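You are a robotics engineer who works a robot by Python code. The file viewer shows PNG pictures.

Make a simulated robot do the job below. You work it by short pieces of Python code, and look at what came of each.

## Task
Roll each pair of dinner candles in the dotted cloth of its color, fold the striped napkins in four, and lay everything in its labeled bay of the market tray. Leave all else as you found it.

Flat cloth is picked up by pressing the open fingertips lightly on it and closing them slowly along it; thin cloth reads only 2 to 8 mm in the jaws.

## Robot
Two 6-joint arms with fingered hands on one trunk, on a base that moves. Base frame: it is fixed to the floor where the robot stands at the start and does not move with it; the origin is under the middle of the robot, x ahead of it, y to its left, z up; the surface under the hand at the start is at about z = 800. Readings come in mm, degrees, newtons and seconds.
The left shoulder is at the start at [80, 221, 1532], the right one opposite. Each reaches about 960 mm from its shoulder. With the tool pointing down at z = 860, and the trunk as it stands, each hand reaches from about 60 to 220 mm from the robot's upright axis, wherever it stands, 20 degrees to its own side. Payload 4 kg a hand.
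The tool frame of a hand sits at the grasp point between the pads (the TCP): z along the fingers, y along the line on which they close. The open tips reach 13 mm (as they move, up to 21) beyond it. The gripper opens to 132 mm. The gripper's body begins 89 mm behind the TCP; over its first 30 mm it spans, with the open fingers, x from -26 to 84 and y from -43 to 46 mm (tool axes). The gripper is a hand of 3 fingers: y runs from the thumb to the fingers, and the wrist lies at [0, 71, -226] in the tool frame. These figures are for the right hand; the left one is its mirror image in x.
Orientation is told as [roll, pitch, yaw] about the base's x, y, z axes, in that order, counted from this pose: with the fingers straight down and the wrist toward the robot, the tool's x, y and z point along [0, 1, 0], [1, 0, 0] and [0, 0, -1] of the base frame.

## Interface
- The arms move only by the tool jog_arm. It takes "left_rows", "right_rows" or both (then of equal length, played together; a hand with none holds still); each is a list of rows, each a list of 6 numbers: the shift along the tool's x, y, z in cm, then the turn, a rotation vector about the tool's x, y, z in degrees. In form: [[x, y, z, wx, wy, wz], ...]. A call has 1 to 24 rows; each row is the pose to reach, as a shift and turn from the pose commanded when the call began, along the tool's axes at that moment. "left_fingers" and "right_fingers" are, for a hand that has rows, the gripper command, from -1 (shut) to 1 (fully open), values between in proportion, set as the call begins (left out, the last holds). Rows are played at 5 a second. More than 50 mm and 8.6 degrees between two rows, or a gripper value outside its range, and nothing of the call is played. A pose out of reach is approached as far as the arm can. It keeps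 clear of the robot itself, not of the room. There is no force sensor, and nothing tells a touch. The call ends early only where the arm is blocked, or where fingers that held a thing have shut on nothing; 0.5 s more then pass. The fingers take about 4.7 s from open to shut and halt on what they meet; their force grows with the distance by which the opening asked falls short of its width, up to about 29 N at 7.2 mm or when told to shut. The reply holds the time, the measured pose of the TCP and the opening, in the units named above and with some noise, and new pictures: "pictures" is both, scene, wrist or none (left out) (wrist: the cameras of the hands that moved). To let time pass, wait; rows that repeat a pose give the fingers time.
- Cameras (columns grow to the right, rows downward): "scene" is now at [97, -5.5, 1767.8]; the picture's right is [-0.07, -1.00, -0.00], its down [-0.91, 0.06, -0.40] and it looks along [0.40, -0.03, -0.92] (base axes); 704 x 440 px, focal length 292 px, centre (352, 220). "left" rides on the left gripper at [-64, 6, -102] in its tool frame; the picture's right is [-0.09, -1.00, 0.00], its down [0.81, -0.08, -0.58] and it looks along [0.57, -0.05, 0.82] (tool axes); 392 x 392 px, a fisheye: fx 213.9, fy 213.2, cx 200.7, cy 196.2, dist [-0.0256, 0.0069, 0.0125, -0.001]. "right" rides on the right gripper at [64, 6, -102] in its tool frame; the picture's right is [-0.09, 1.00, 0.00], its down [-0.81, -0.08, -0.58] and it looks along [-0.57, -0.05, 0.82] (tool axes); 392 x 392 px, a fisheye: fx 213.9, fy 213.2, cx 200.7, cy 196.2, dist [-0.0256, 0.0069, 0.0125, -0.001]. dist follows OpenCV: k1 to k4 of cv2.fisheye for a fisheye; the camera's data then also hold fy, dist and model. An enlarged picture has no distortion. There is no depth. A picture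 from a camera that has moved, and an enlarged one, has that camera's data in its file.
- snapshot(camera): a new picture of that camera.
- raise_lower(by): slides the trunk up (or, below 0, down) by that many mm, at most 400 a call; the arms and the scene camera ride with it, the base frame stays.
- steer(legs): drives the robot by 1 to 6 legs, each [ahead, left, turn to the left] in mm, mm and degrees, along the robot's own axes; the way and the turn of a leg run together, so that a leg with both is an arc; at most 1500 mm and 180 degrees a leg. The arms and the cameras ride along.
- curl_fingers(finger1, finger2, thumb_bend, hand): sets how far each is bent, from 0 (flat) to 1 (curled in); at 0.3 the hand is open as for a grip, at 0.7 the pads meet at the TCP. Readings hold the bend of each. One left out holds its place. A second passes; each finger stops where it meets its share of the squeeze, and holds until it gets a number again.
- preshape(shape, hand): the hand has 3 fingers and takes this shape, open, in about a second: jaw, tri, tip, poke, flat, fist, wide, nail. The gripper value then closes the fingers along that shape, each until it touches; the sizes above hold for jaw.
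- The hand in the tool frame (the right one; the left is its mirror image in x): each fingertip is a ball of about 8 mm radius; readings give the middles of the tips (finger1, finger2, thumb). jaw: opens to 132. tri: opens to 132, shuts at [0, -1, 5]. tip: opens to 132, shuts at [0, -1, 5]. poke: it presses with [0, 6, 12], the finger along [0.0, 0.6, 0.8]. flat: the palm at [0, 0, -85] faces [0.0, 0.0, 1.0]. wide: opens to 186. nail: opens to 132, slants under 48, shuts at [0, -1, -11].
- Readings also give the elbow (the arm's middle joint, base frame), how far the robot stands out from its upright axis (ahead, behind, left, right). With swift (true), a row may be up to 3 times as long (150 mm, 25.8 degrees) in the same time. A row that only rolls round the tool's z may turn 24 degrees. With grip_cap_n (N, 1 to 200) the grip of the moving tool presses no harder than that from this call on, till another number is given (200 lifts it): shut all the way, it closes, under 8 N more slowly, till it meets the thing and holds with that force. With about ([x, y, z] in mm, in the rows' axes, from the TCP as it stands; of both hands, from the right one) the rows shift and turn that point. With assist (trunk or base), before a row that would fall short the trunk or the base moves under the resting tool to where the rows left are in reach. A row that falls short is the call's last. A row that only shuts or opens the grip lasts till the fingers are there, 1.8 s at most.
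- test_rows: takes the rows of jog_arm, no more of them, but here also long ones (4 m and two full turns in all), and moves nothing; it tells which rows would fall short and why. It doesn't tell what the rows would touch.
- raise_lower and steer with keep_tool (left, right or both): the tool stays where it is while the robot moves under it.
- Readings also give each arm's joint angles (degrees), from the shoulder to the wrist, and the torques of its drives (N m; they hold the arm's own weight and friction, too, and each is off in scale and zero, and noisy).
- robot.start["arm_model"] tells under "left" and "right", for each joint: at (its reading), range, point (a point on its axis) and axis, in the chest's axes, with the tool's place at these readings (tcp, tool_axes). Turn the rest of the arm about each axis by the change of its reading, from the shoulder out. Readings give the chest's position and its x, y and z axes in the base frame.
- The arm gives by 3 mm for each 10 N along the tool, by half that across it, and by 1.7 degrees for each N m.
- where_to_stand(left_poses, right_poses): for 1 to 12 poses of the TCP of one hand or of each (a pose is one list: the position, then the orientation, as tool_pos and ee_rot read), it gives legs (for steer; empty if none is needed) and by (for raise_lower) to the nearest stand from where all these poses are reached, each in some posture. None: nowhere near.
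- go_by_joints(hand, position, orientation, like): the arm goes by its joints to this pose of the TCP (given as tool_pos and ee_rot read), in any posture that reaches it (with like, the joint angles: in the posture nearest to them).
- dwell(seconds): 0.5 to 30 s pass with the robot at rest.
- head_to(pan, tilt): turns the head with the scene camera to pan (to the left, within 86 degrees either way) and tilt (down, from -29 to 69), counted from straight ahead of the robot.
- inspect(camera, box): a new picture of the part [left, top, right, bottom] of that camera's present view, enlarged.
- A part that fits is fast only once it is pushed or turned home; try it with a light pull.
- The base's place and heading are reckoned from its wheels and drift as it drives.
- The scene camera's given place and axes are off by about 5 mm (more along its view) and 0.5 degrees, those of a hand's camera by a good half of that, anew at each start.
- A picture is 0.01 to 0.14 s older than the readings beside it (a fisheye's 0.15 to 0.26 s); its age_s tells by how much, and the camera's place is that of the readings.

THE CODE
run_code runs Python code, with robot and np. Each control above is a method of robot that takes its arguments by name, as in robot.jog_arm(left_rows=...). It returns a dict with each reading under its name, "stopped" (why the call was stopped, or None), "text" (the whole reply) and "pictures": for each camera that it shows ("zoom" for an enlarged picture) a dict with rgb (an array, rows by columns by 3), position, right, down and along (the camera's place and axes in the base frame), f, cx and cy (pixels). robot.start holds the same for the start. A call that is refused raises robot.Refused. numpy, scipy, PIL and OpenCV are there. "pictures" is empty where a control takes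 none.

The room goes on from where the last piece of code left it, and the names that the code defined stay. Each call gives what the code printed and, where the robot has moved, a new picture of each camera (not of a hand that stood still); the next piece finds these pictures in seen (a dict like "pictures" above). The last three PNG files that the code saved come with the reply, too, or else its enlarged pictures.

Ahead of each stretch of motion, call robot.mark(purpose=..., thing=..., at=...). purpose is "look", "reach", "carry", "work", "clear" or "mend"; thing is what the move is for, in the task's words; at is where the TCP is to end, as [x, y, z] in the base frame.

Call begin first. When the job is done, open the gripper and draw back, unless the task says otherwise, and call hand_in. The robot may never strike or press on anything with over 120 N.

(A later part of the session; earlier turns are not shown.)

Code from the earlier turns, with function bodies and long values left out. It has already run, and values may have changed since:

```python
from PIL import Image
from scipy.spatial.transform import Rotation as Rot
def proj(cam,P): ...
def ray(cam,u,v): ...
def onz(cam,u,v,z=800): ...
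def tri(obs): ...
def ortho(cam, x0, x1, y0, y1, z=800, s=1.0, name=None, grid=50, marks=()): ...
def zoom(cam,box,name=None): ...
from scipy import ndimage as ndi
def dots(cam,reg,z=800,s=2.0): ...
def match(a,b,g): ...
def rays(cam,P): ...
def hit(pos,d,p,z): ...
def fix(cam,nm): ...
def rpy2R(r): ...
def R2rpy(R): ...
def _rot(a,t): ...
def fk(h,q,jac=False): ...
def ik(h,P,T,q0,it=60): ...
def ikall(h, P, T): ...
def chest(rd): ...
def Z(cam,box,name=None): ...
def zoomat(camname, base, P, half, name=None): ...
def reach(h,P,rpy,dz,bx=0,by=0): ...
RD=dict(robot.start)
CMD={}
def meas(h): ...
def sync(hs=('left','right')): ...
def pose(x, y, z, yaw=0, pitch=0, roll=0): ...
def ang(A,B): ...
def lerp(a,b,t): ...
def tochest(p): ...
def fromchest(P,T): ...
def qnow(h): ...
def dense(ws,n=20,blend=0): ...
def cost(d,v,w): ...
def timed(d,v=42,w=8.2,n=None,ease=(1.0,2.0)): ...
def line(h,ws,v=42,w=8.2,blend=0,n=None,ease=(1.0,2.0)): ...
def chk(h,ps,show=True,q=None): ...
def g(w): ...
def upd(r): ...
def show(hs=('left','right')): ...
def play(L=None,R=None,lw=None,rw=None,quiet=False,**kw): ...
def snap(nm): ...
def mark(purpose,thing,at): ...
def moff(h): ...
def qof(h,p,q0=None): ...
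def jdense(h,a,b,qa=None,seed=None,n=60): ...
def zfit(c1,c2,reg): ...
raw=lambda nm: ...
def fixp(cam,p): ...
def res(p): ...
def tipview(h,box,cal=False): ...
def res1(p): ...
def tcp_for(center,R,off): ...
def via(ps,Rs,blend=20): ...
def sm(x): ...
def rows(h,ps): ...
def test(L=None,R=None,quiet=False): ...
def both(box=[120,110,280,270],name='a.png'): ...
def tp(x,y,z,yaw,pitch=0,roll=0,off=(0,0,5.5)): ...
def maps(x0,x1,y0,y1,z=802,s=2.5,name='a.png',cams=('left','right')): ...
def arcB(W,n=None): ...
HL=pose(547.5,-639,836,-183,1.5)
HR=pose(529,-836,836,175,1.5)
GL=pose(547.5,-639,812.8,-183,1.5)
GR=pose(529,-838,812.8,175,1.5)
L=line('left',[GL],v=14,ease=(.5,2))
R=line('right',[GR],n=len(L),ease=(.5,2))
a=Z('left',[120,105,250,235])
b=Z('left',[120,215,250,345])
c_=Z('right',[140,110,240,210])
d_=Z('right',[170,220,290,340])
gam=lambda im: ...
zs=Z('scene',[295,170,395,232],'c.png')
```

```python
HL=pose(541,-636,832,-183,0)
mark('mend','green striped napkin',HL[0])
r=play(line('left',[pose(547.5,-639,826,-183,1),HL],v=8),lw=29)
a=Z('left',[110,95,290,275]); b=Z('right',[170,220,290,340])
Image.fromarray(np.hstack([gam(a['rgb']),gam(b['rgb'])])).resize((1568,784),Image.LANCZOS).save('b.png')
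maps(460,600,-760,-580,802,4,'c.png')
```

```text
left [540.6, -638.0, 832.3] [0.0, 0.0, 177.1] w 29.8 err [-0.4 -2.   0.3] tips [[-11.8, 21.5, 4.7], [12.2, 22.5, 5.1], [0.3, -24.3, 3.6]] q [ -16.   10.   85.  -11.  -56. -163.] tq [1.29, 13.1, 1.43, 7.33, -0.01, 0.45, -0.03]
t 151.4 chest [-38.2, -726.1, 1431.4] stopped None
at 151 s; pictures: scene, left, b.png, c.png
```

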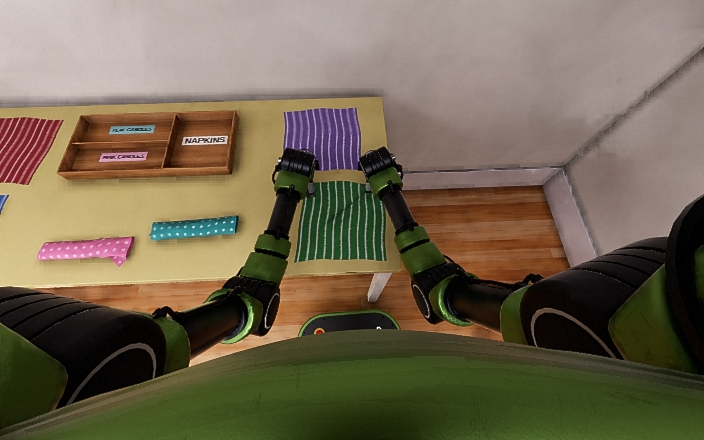

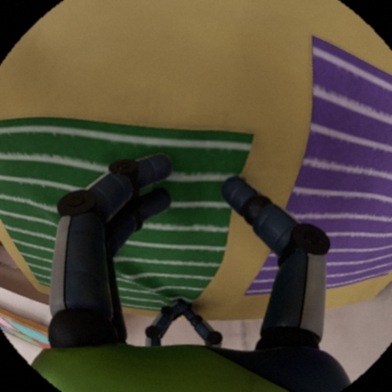

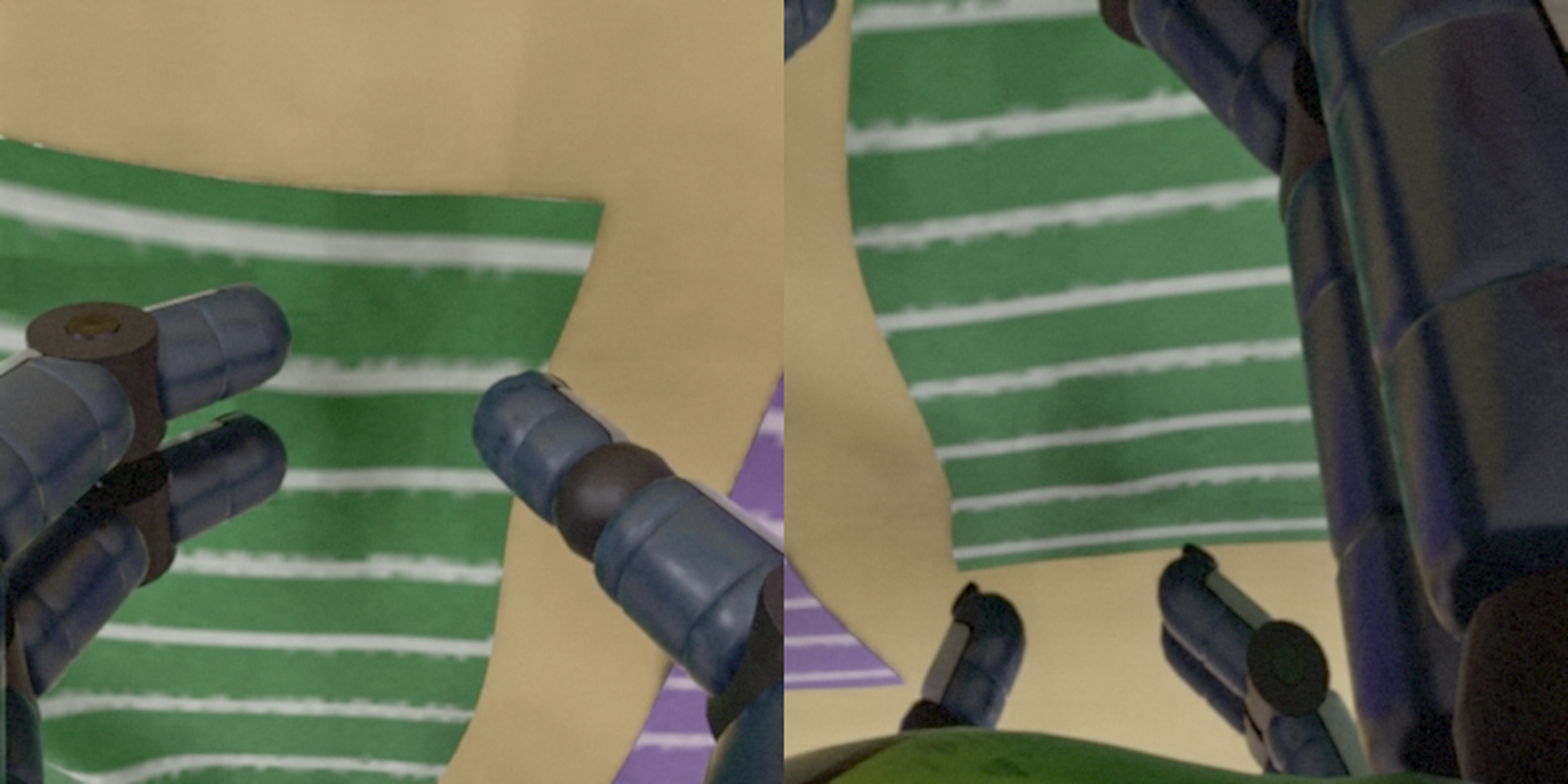

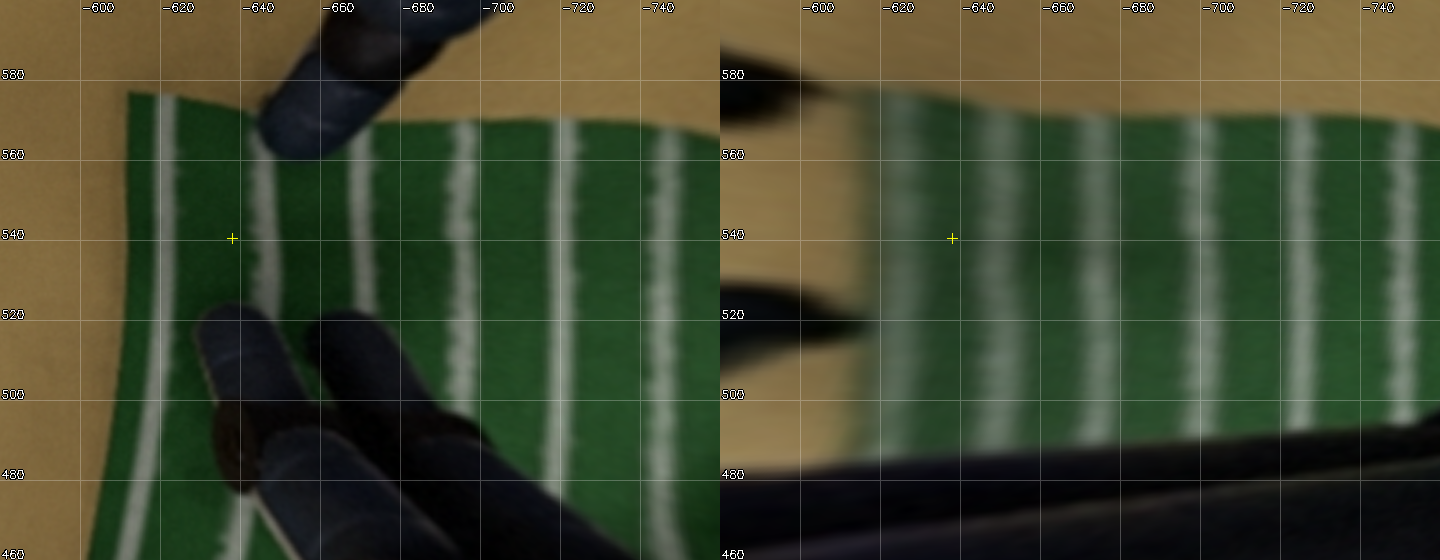

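```python
GL=pose(544,-645,813.2,-183,0)
r=play(line('left',[GL],v=12,ease=(.5,2)))
r=play([GL],lw=0,grip_cap_n=7)
a=Z('left',[110,95,290,275]); b=Z('right',[170,250,260,340])
Image.fromarray(np.hstack([gam(a['rgb']),gam(b['rgb'])])).resize((1568,784),Image.LANCZOS).save('b.png')
```

```text
left [544.3, -646.9, 815.0] [0.0, 0.1, 177.1] w 29.9 err [ 0.3 -1.9  1.8] tips [[-11.8, 21.5, 4.7], [12.2, 22.5, 5.1], [0.3, -24.3, 3.6]] q [ -17.   11.   80.  -12.  -53. -161.] tq [-0.07, 11.89, 1.74, 5.94, -0.1, 0.43, 0.04]
t 152.5 chest [-38.3, -726.2, 1431.4] stopped None
left [544.3, -647.9, 815.5] [0.0, 0.1, 177.1] w 0.0 err [ 0.3 -2.9  2.3] tips [[-12.0, 3.0, 5.9], [12.0, 1.9, 6.6], [-0.4, -4.2, 5.2]] q [ -17.   11.   80.  -12.  -53. -161.] tq [1.37, 10.16, 0.84, 5.23, -0.36, 0.21, -0.24]
t 155.0 chest [-38.5, -726.3, 1431.4] stopped None
at 155 s; pictures: scene, left, b.png
```

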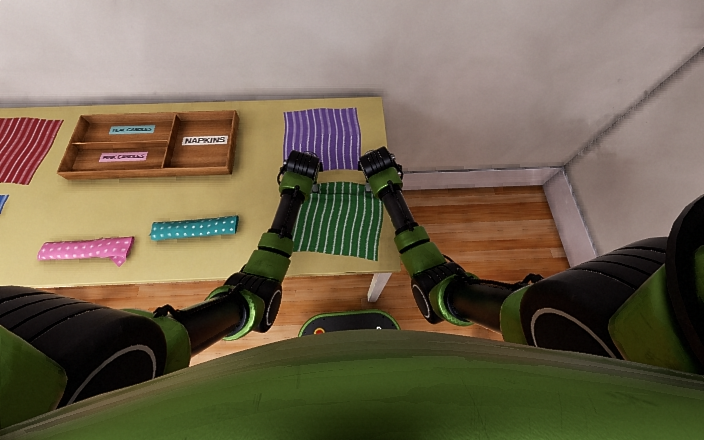

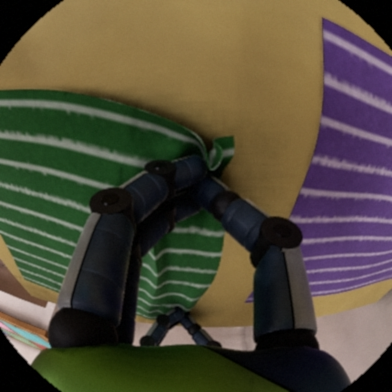

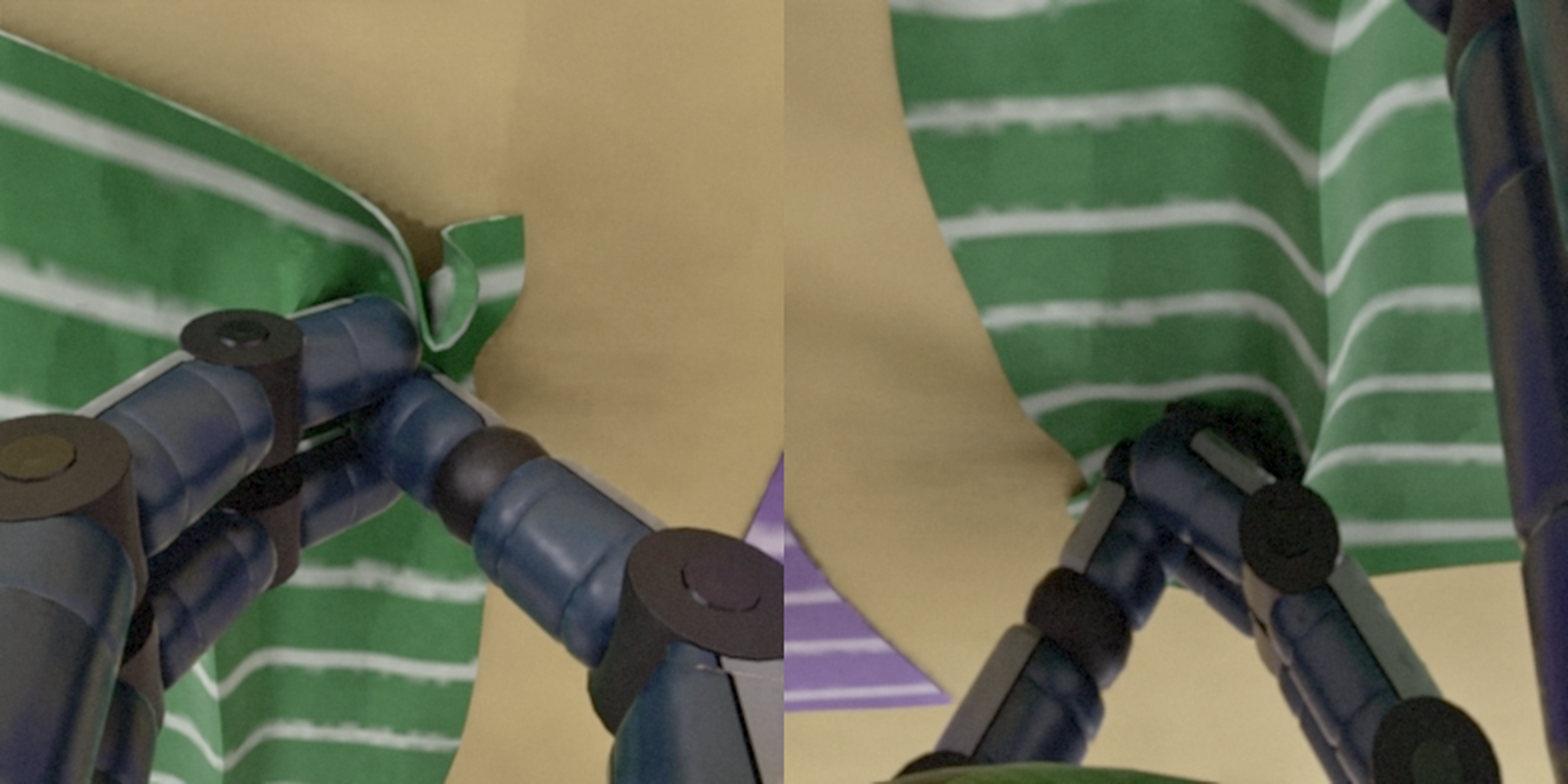

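```python
HL=pose(545,-636,834,-158,0)
r=play(line('left',[pose(544,-644,826,-182,0),HL],v=10,w=7),lw=38)
a=Z('left',[110,95,290,275]); b=Z('right',[140,110,240,210])
Image.fromarray(np.hstack([gam(a['rgb']),gam(b['rgb'])])).resize((1568,784),Image.LANCZOS).save('a.png')
maps(460,620,-760,-580,802,4,'c.png'); zs=Z('scene',[270,150,440,290]); ortho(zs,250,620,-900,-540,802,2.4,'b.png',20);
```

```text
left [544.5, -637.7, 834.4] [0.0, -0.1, -158.1] w 38.4 err [-0.5 -1.7  0.4] tips [[-11.8, 27.2, 5.7], [12.1, 27.2, 5.1], [1.2, -28.4, 4.3]] q [ -19.   13.   81.  -28.  -65. -133.] tq [0.14, 14.71, 1.25, 6.44, -0.59, 0.28, 0.04]
t 156.8 chest [-38.1, -726.2, 1431.4] stopped None
at 157 s; pictures: scene, left, a.png, c.png, b.png
```

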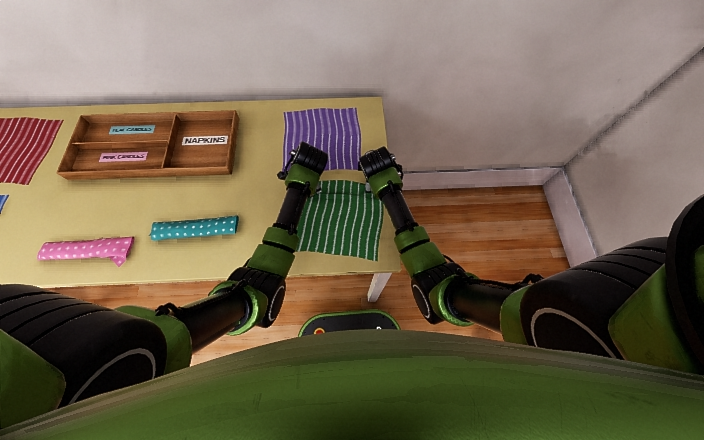

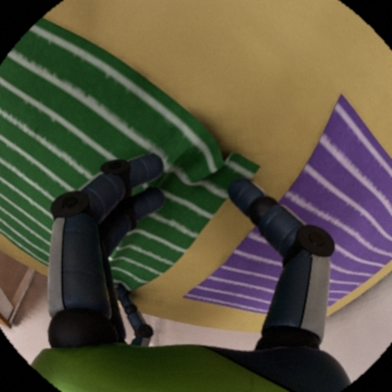

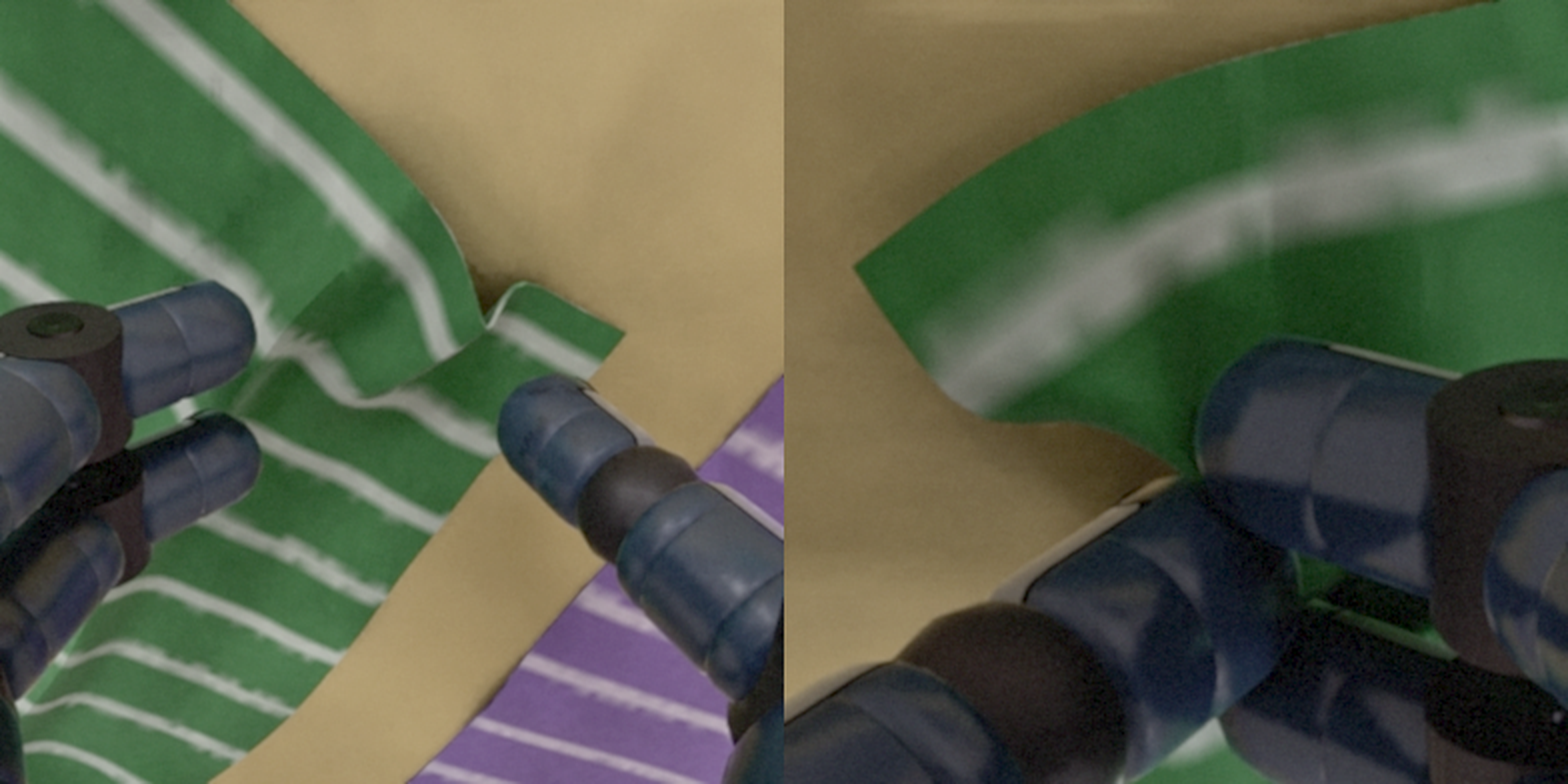

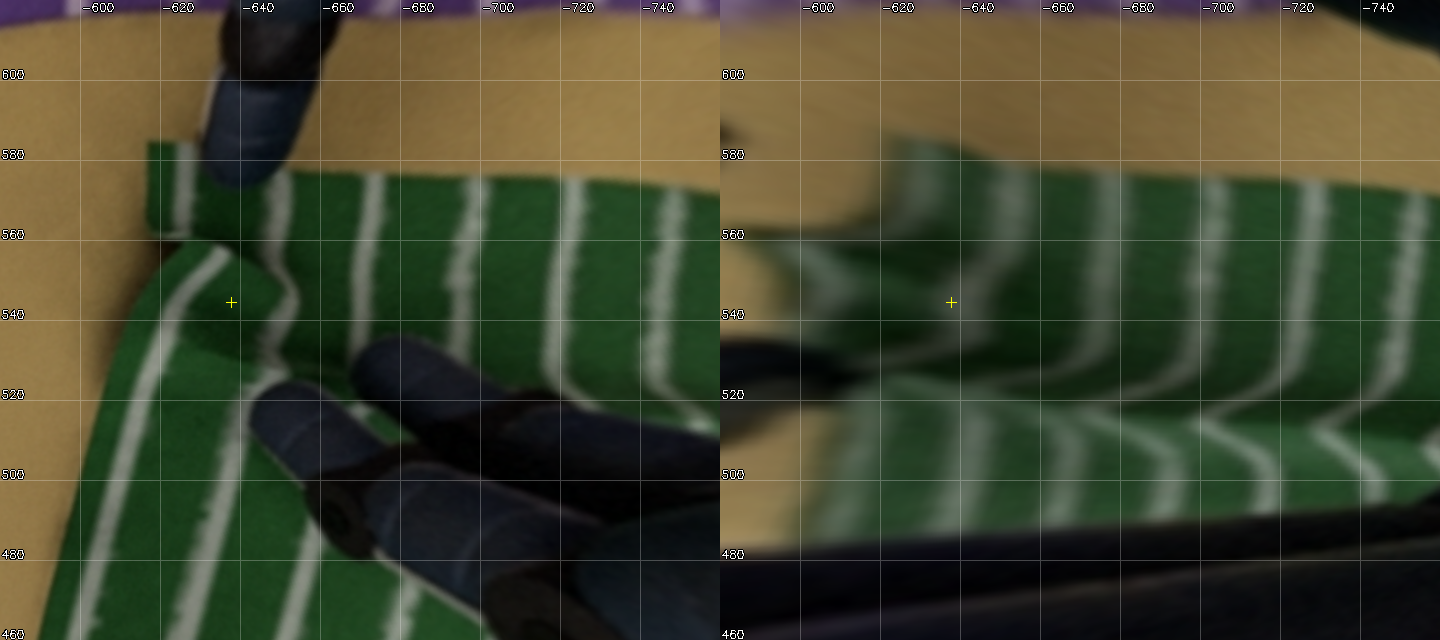

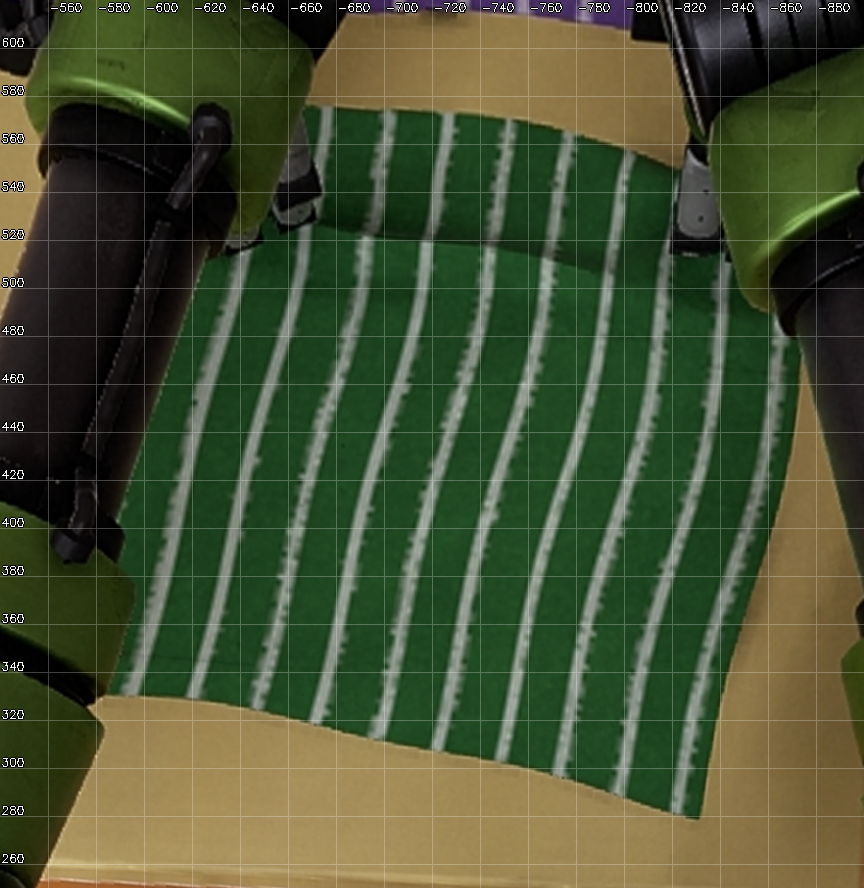

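```python
GL=pose(554,-666,812.8,-182,0)
r=play(line('left',[pose(554,-665,828,-182,0),GL],v=14,w=8,ease=(.5,2),blend=3),lw=34)
a=Z('left',[110,95,290,275])
r=play([GL],lw=0,grip_cap_n=15)
b=Z('left',[110,95,290,275]); c_=Z('right',[160,235,260,335])
Image.fromarray(np.hstack([gam(a['rgb']),gam(b['rgb']),gam(c_['rgb'])])).resize((1800,600),Image.LANCZOS).save('b.png')
zs=Z('scene',[270,150,440,290]); ortho(zs,250,620,-900,-540,802,2.4,'c.png',20);
```

```text
left [553.4, -668.0, 814.9] [-0.3, 0.0, 178.0] w 34.8 err [-0.6 -2.   2.1] tips [[-12.3, 24.9, 4.4], [12.6, 25.0, 5.5], [0.1, -26.1, 4.8]] q [ -20.   14.   77.  -15.  -53. -157.] tq [-0.48, 12.28, 1.79, 5.52, -0.04, 0.64, 0.08]
t 158.3 chest [-38.5, -726.2, 1431.5] stopped None
left [554.0, -668.9, 816.0] [-0.2, 0.2, 178.0] w 0.0 err [ 0.  -2.9  3.2] tips [[-12.3, 6.5, 6.4], [12.1, 5.7, 5.2], [0.2, -5.7, 5.1]] q [ -20.   14.   77.  -15.  -53. -157.] tq [0.1, 10.6, 0.88, 4.99, -0.29, 0.35, -0.1]
t 160.9 chest [-38.8, -726.4, 1431.4] stopped None
at 161 s; pictures: scene, left, b.png, c.png
```

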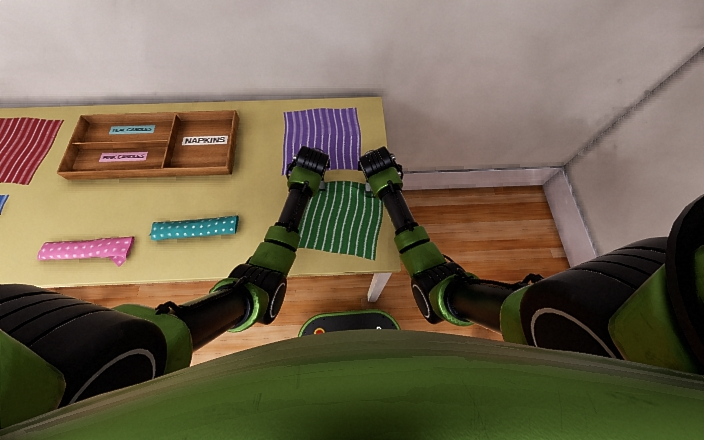

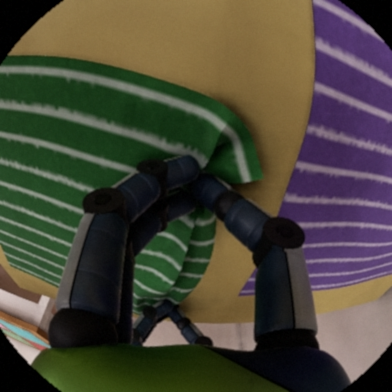

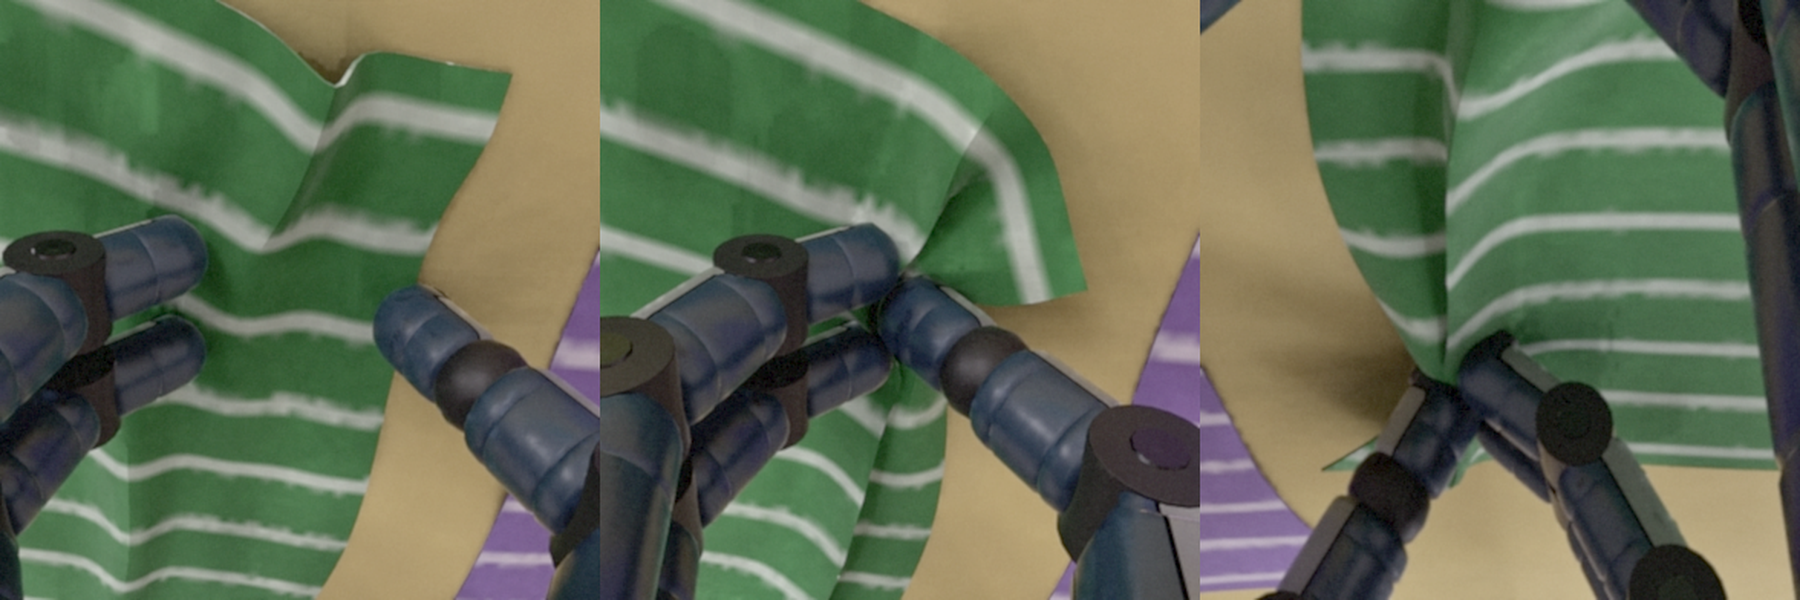

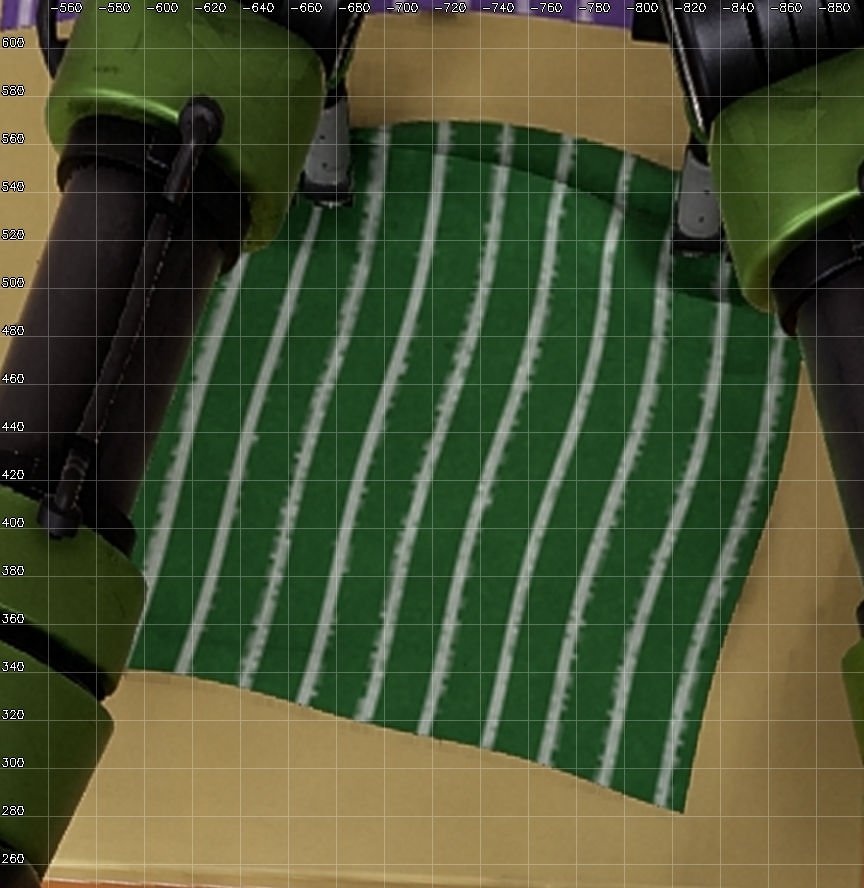

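```python
def pinchpt(h):
    t=np.array(RD[h+'_fingertips']); off=np.array([0,(t[:2,1].mean()+t[2,1])/2,5.0]); P,R_=CMD[h]; return P+R_@off,off
def foldpath(h,end,yaw0,yaw1,tilt=25,zend=818,hs=1.0,start=None):
    # dense poses of a fold: the pinch climbs and sinks at about 45 degrees; the wrist leads
    p0,off=pinchpt(h) if start is None else start
    p0=p0.copy(); p0[2]=max(p0[2],810); end=np.array(end,float); v=end-p0[:2]; D=np.linalg.norm(v); e=v/D
    u=np.linspace(0,D,101)
    z=np.minimum(p0[2]+np.minimum(u*1.6,u*1.02+6),zend+np.minimum(np.minimum((D-u)*.5,4+(D-u-8)*1.15)*((D-u)<8)+((D-u)>=8)*(4+(D-u-8)*1.15),1e9))
    z=p0[2]+(z-p0[2])*1.0
    zs_=ndi.gaussian_filter1d(z,9,mode='nearest'); w=sm((np.minimum(u,D-u)/D-.12)/.2); z=z*(1-w)+zs_*w
    z=zend+(z-zend)*np.where(z>zend,hs,1)
    ax=np.array([-e[1],e[0],0]); out=[]
    for ui,zi in zip(u,z):
        s=ui/D; R_=Rot.from_rotvec(ax*np.radians(tilt*sm(s/.8))).as_matrix()@pose(0,0,0,yaw0+(yaw1-yaw0)*sm(s))[1]
        out.append((np.r_[p0[:2]+e*ui,zi]-R_@off,R_))
    return out,e
def resample(d,n,i0=0,i1=100,ease=(1,2)):
    t=np.linspace(0,n,400); sp=np.minimum(1,np.minimum((t+1e-3)/ease[0],(n-t+1e-3)/ease[1])); s=np.r_[0,np.cumsum((sp[1:]+sp[:-1])/2)]; s=i0+s/s[-1]*(i1-i0)
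    out=[]
    for k in range(1,n+1):
        x=np.interp(k,t,s); i=min(int(x),len(d)-2); out.append(lerp(d[i],d[i+1],x-i))
    return out
dL,eL=foldpath('left',(367,-619),-182,-190); dR,eR=foldpath('right',(316,-790),175,167)
print(np.array([np.r_[a[0],b[0],np.linalg.norm(a[0]-b[0])] for a,b in zip(dL[::10],dR[::10])]).round())
L=resample(dL,17); R=resample(dR,17); chk('left',L); chk('right',R)
if test(L,R,quiet=True):
    mark('work','green striped napkin',dL[-1][0])
    r=play(resample(dL,5,0,24),resample(dR,5,0,24),grip_cap_n=15)
    both([80,60,320,300],'b.png')
```

```text
[[ 554. -666.  815.  529. -838.  815.  174.]
 [ 535. -661.  841.  507. -833.  843.  174.]
 [ 516. -657.  860.  486. -828.  866.  175.]
 [ 497. -652.  880.  464. -823.  888.  175.]
 [ 478. -647.  898.  442. -818.  908.  176.]
 [ 459. -642.  908.  421. -814.  920.  176.]
 [ 440. -637.  902.  399. -809.  913.  177.]
 [ 421. -633.  884.  377. -804.  892.  177.]
 [ 402. -628.  862.  356. -799.  867.  177.]
 [ 384. -623.  840.  335. -794.  842.  178.]
 [ 365. -619.  817.  313. -789.  817.  179.]]
left 17 rows; ik err 0.1 qmin [ -25.  -29.   80.  -37.  -58. -160.] qmax [ -19.   13.  117.  -13.  -21. -136.] zmin 817
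right 17 rows; ik err 0.1 qmin [ -59.  -22.   87.  -66.  -70. -155.] qmax [-16.   7. 119. -16. -57. -92.] zmin 817
left [508.4, -656.7, 868.8] [1.1, 5.3, 177.2] w 0.0 err [-0.3 -2.1  0.7] tips [[-11.8, 6.4, 6.0], [12.1, 5.7, 5.2], [0.2, -5.7, 5.1]] q [ -20.    3.   98.  -14.  -58. -159.] tq [0.83, 11.22, 0.91, 6.69, -0.24, 0.6, -0.12]
right [476.4, -828.0, 875.2] [0.4, 5.5, 173.8] w 0.0 err [-0.7 -1.7  0.7] tips [[12.1, 3.6, 5.3], [-12.2, 1.6, 3.9], [0.3, -4.0, 2.5]] q [ -21.   -2.  104.  -22.  -62. -150.] tq [1.06, 10.42, -0.17, 5.26, -0.54, 0.43, 0.0]
t 163.0 chest [-38.2, -726.4, 1431.3] stopped None
at 163 s; pictures: scene, right, left, b.png
```

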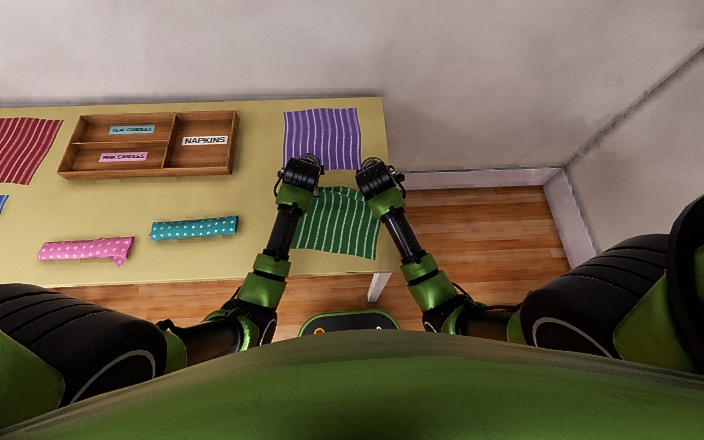

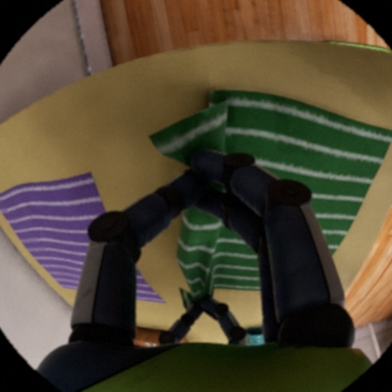

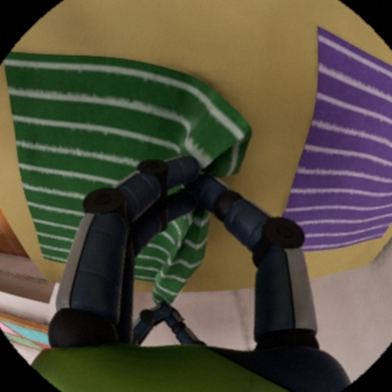

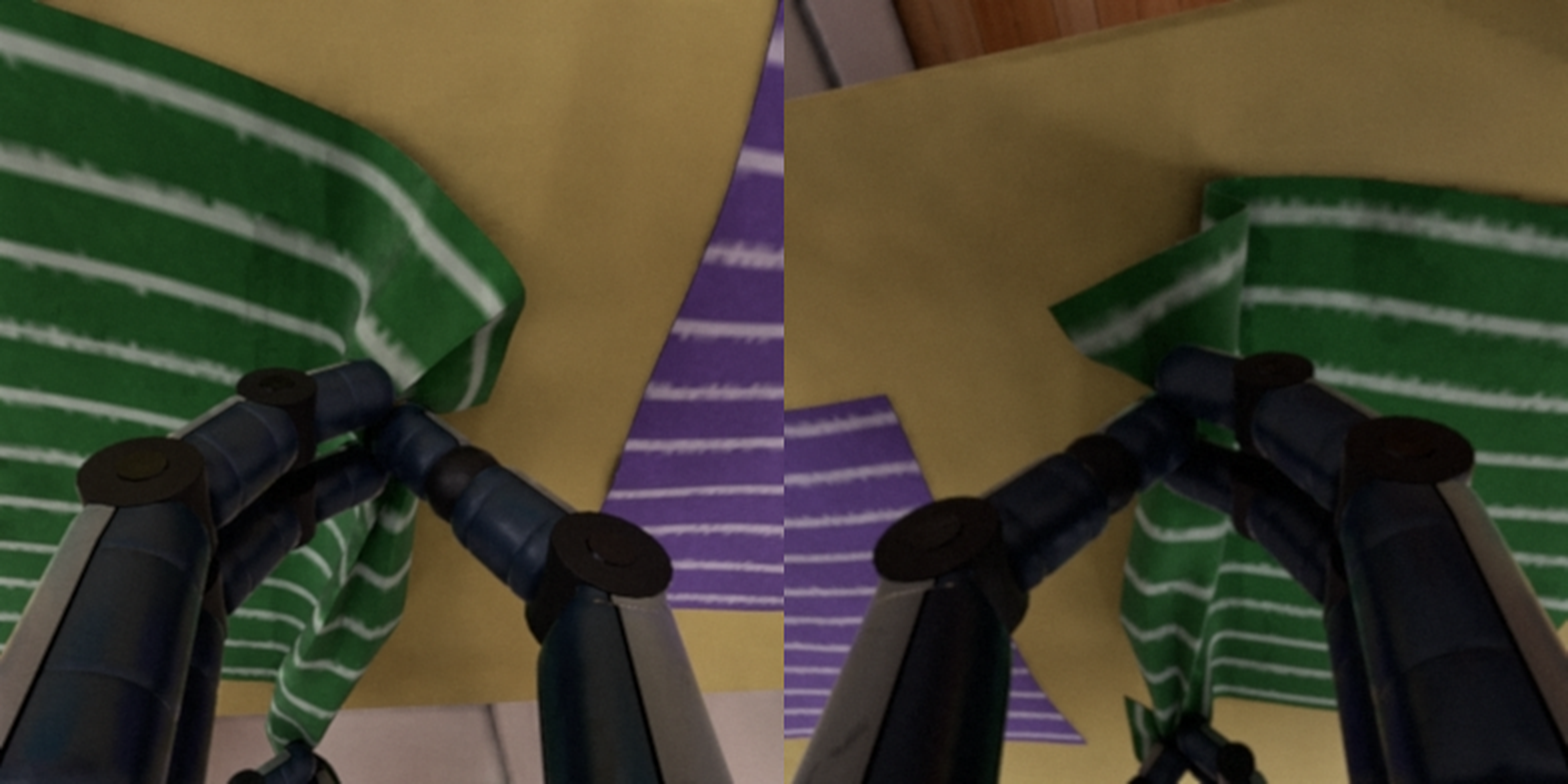

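```python
def foldpath(h,end,yaw0,yaw1,tilt=25,zend=818,hs=1.0,start=None,pitch1=0):
    p0,off=pinchpt(h) if start is None else start
    p0=p0.copy(); p0[2]=max(p0[2],810); end=np.array(end,float); v=end-p0[:2]; D=np.linalg.norm(v); e=v/D
    u=np.linspace(0,D,101)
    z=np.minimum(p0[2]+np.minimum(u*1.6,u*1.02+6),zend+np.where(D-u<8,(D-u)*.5,4+(D-u-8)*1.15))
    zs_=ndi.gaussian_filter1d(z,9,mode='nearest'); w=sm((np.minimum(u,D-u)/D-.12)/.2); z=z*(1-w)+zs_*w
    z=zend+(z-zend)*np.where(z>zend,hs,1)
    ax=np.array([-e[1],e[0],0]); out=[]
    for ui,zi in zip(u,z):
        s=ui/D; R_=Rot.from_rotvec(ax*np.radians(tilt*sm(s/.8))).as_matrix()@pose(0,0,0,yaw0+(yaw1-yaw0)*sm(s),pitch1*sm(s/.4))[1]
        out.append((np.r_[p0[:2]+e*ui,zi]-R_@off,R_))
    return out,e
stL=(np.array([554,-666,810.]),pinchpt('left')[1]); stR=(np.array([529.5,-838,810.]),pinchpt('right')[1])
dL,eL=foldpath('left',(367,-618),-182,-190,start=stL); dR,eR=foldpath('right',(316,-789),175,167,start=stR,tilt=22)
L=resample(dL,13,24,100); R=resample(dR,13,24,100); chk('left',L); chk('right',R); print(L[-1][0],R[-1][0])
if test(L,R,quiet=True):
    r=play(L,R)
    both([80,60,320,300],'b.png'); zs=Z('scene',[270,185,420,300]); ortho(zs,250,500,-900,-520,802,3,'c.png',20); maps(250,480,-880,-520,804,2.1)
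```

```text
left 13 rows; ik err 0.2 qmin [ -24.  -29.  101.  -36.  -57. -160.] qmax [ -20.    1.  117.  -14.  -21. -139.] zmin 823
right 13 rows; ik err 0.2 qmin [ -57.  -22.  106.  -61.  -70. -149.] qmax [-22.  -2. 119. -23. -64. -96.] zmin 822
[ 365.11 -617.5   822.61] [ 313.54 -788.43  822.37]
left [364.3, -618.9, 822.7] [1.8, 24.7, 170.4] w 0.0 err [-0.8 -1.4  0.1] tips [[-11.8, 6.4, 6.0], [12.1, 5.7, 5.2], [-0.1, -6.2, 3.8]] q [ -25.  -29.  111.  -37.  -22. -137.] tq [0.69, -0.69, 1.27, 6.37, -0.3, 0.67, -0.06]
right [312.3, -789.4, 823.0] [-0.2, 22.1, 166.8] w 0.0 err [-1.2 -1.   0.6] tips [[12.1, 3.6, 5.3], [-11.4, 3.5, 5.2], [0.6, -4.5, 4.0]] q [-57. -22. 108. -62. -70. -96.] tq [0.3, 3.21, -0.17, 5.05, -1.15, -0.14, 0.12]
t 166.2 chest [-40.0, -726.2, 1431.3] stopped None
at 168 s; pictures: scene, right, left, b.png, c.png, a.png
```

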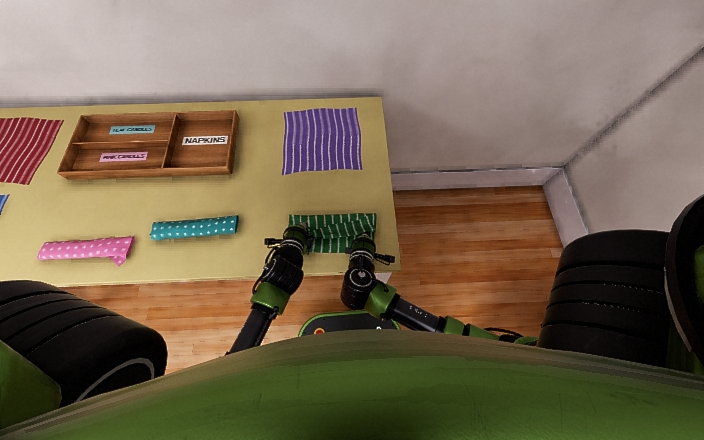

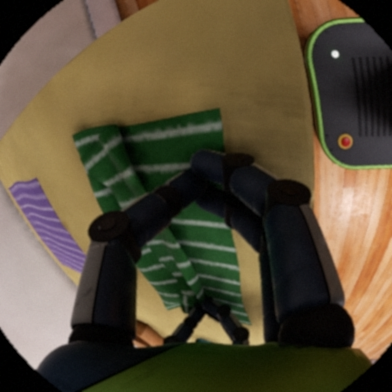

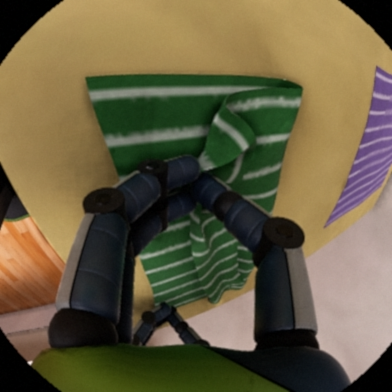

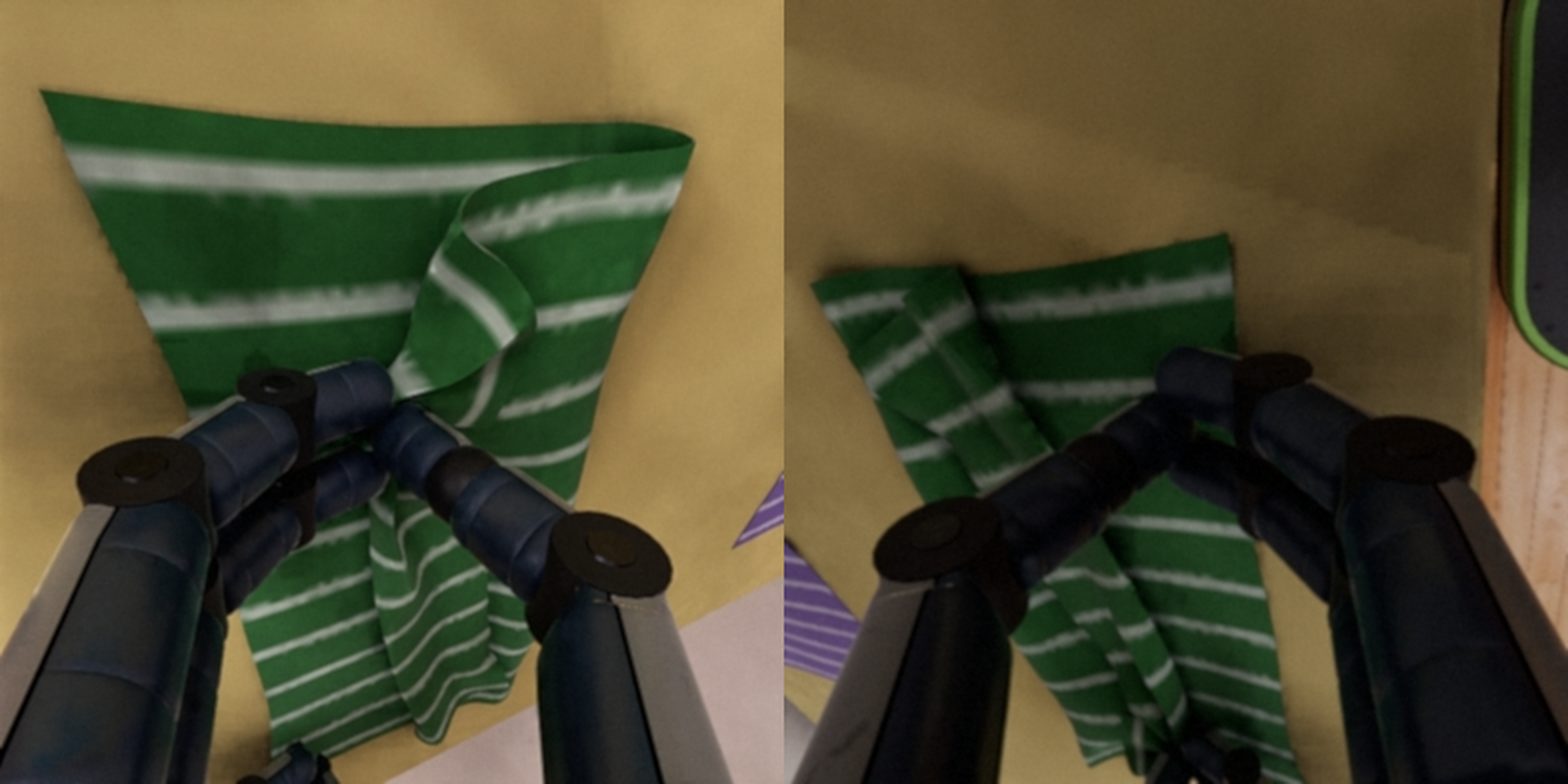

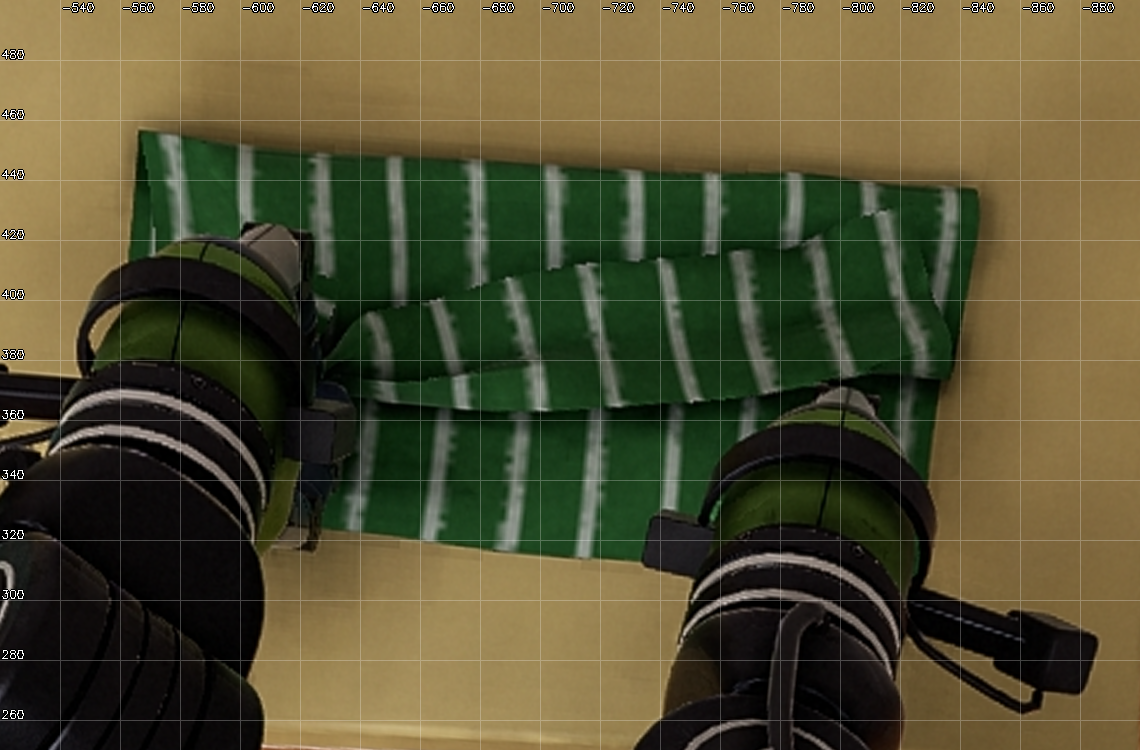

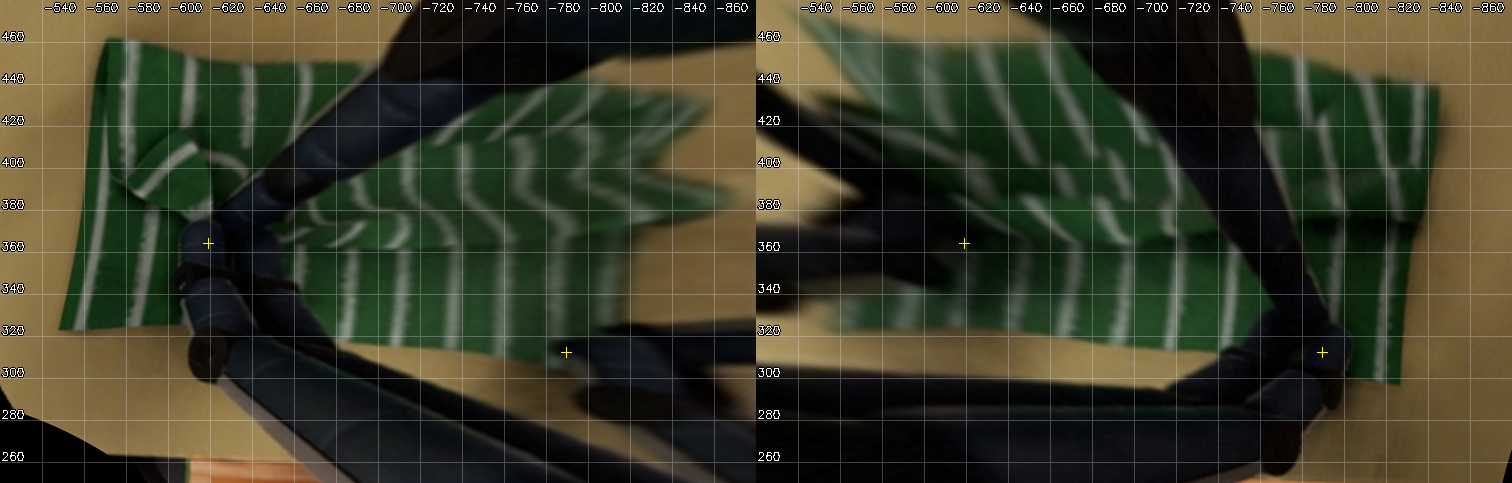

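```python
HR=pose(410,-800,856,178,5)
R=line('right',[pose(325,-790,858,170,-14),HR],v=25,blend=8)
mark('mend','green striped napkin',HR[0])
r=play(None,R,rw=30)
a=Z('right',[90,70,290,270]); b=Z('left',[170,220,280,330])
Image.fromarray(np.hstack([gam(a['rgb']),gam(b['rgb'])])).resize((1568,784),Image.LANCZOS).save('b.png')
maps(280,480,-880,-620,806,3,'c.png')
```

```text
right [409.6, -800.8, 856.4] [0.2, -4.9, 178.2] w 30.0 err [-0.4 -0.8  0.4] tips [[12.1, 23.6, 4.8], [-12.7, 22.9, 4.9], [1.0, -23.8, 3.9]] q [ -26.   -4.  106.  -16.  -70. -152.] tq [0.99, 9.24, -0.27, 5.42, -0.33, 0.5, 0.01]
t 169.6 chest [-39.3, -725.9, 1431.3] stopped None
at 170 s; pictures: scene, right, b.png, c.png
```

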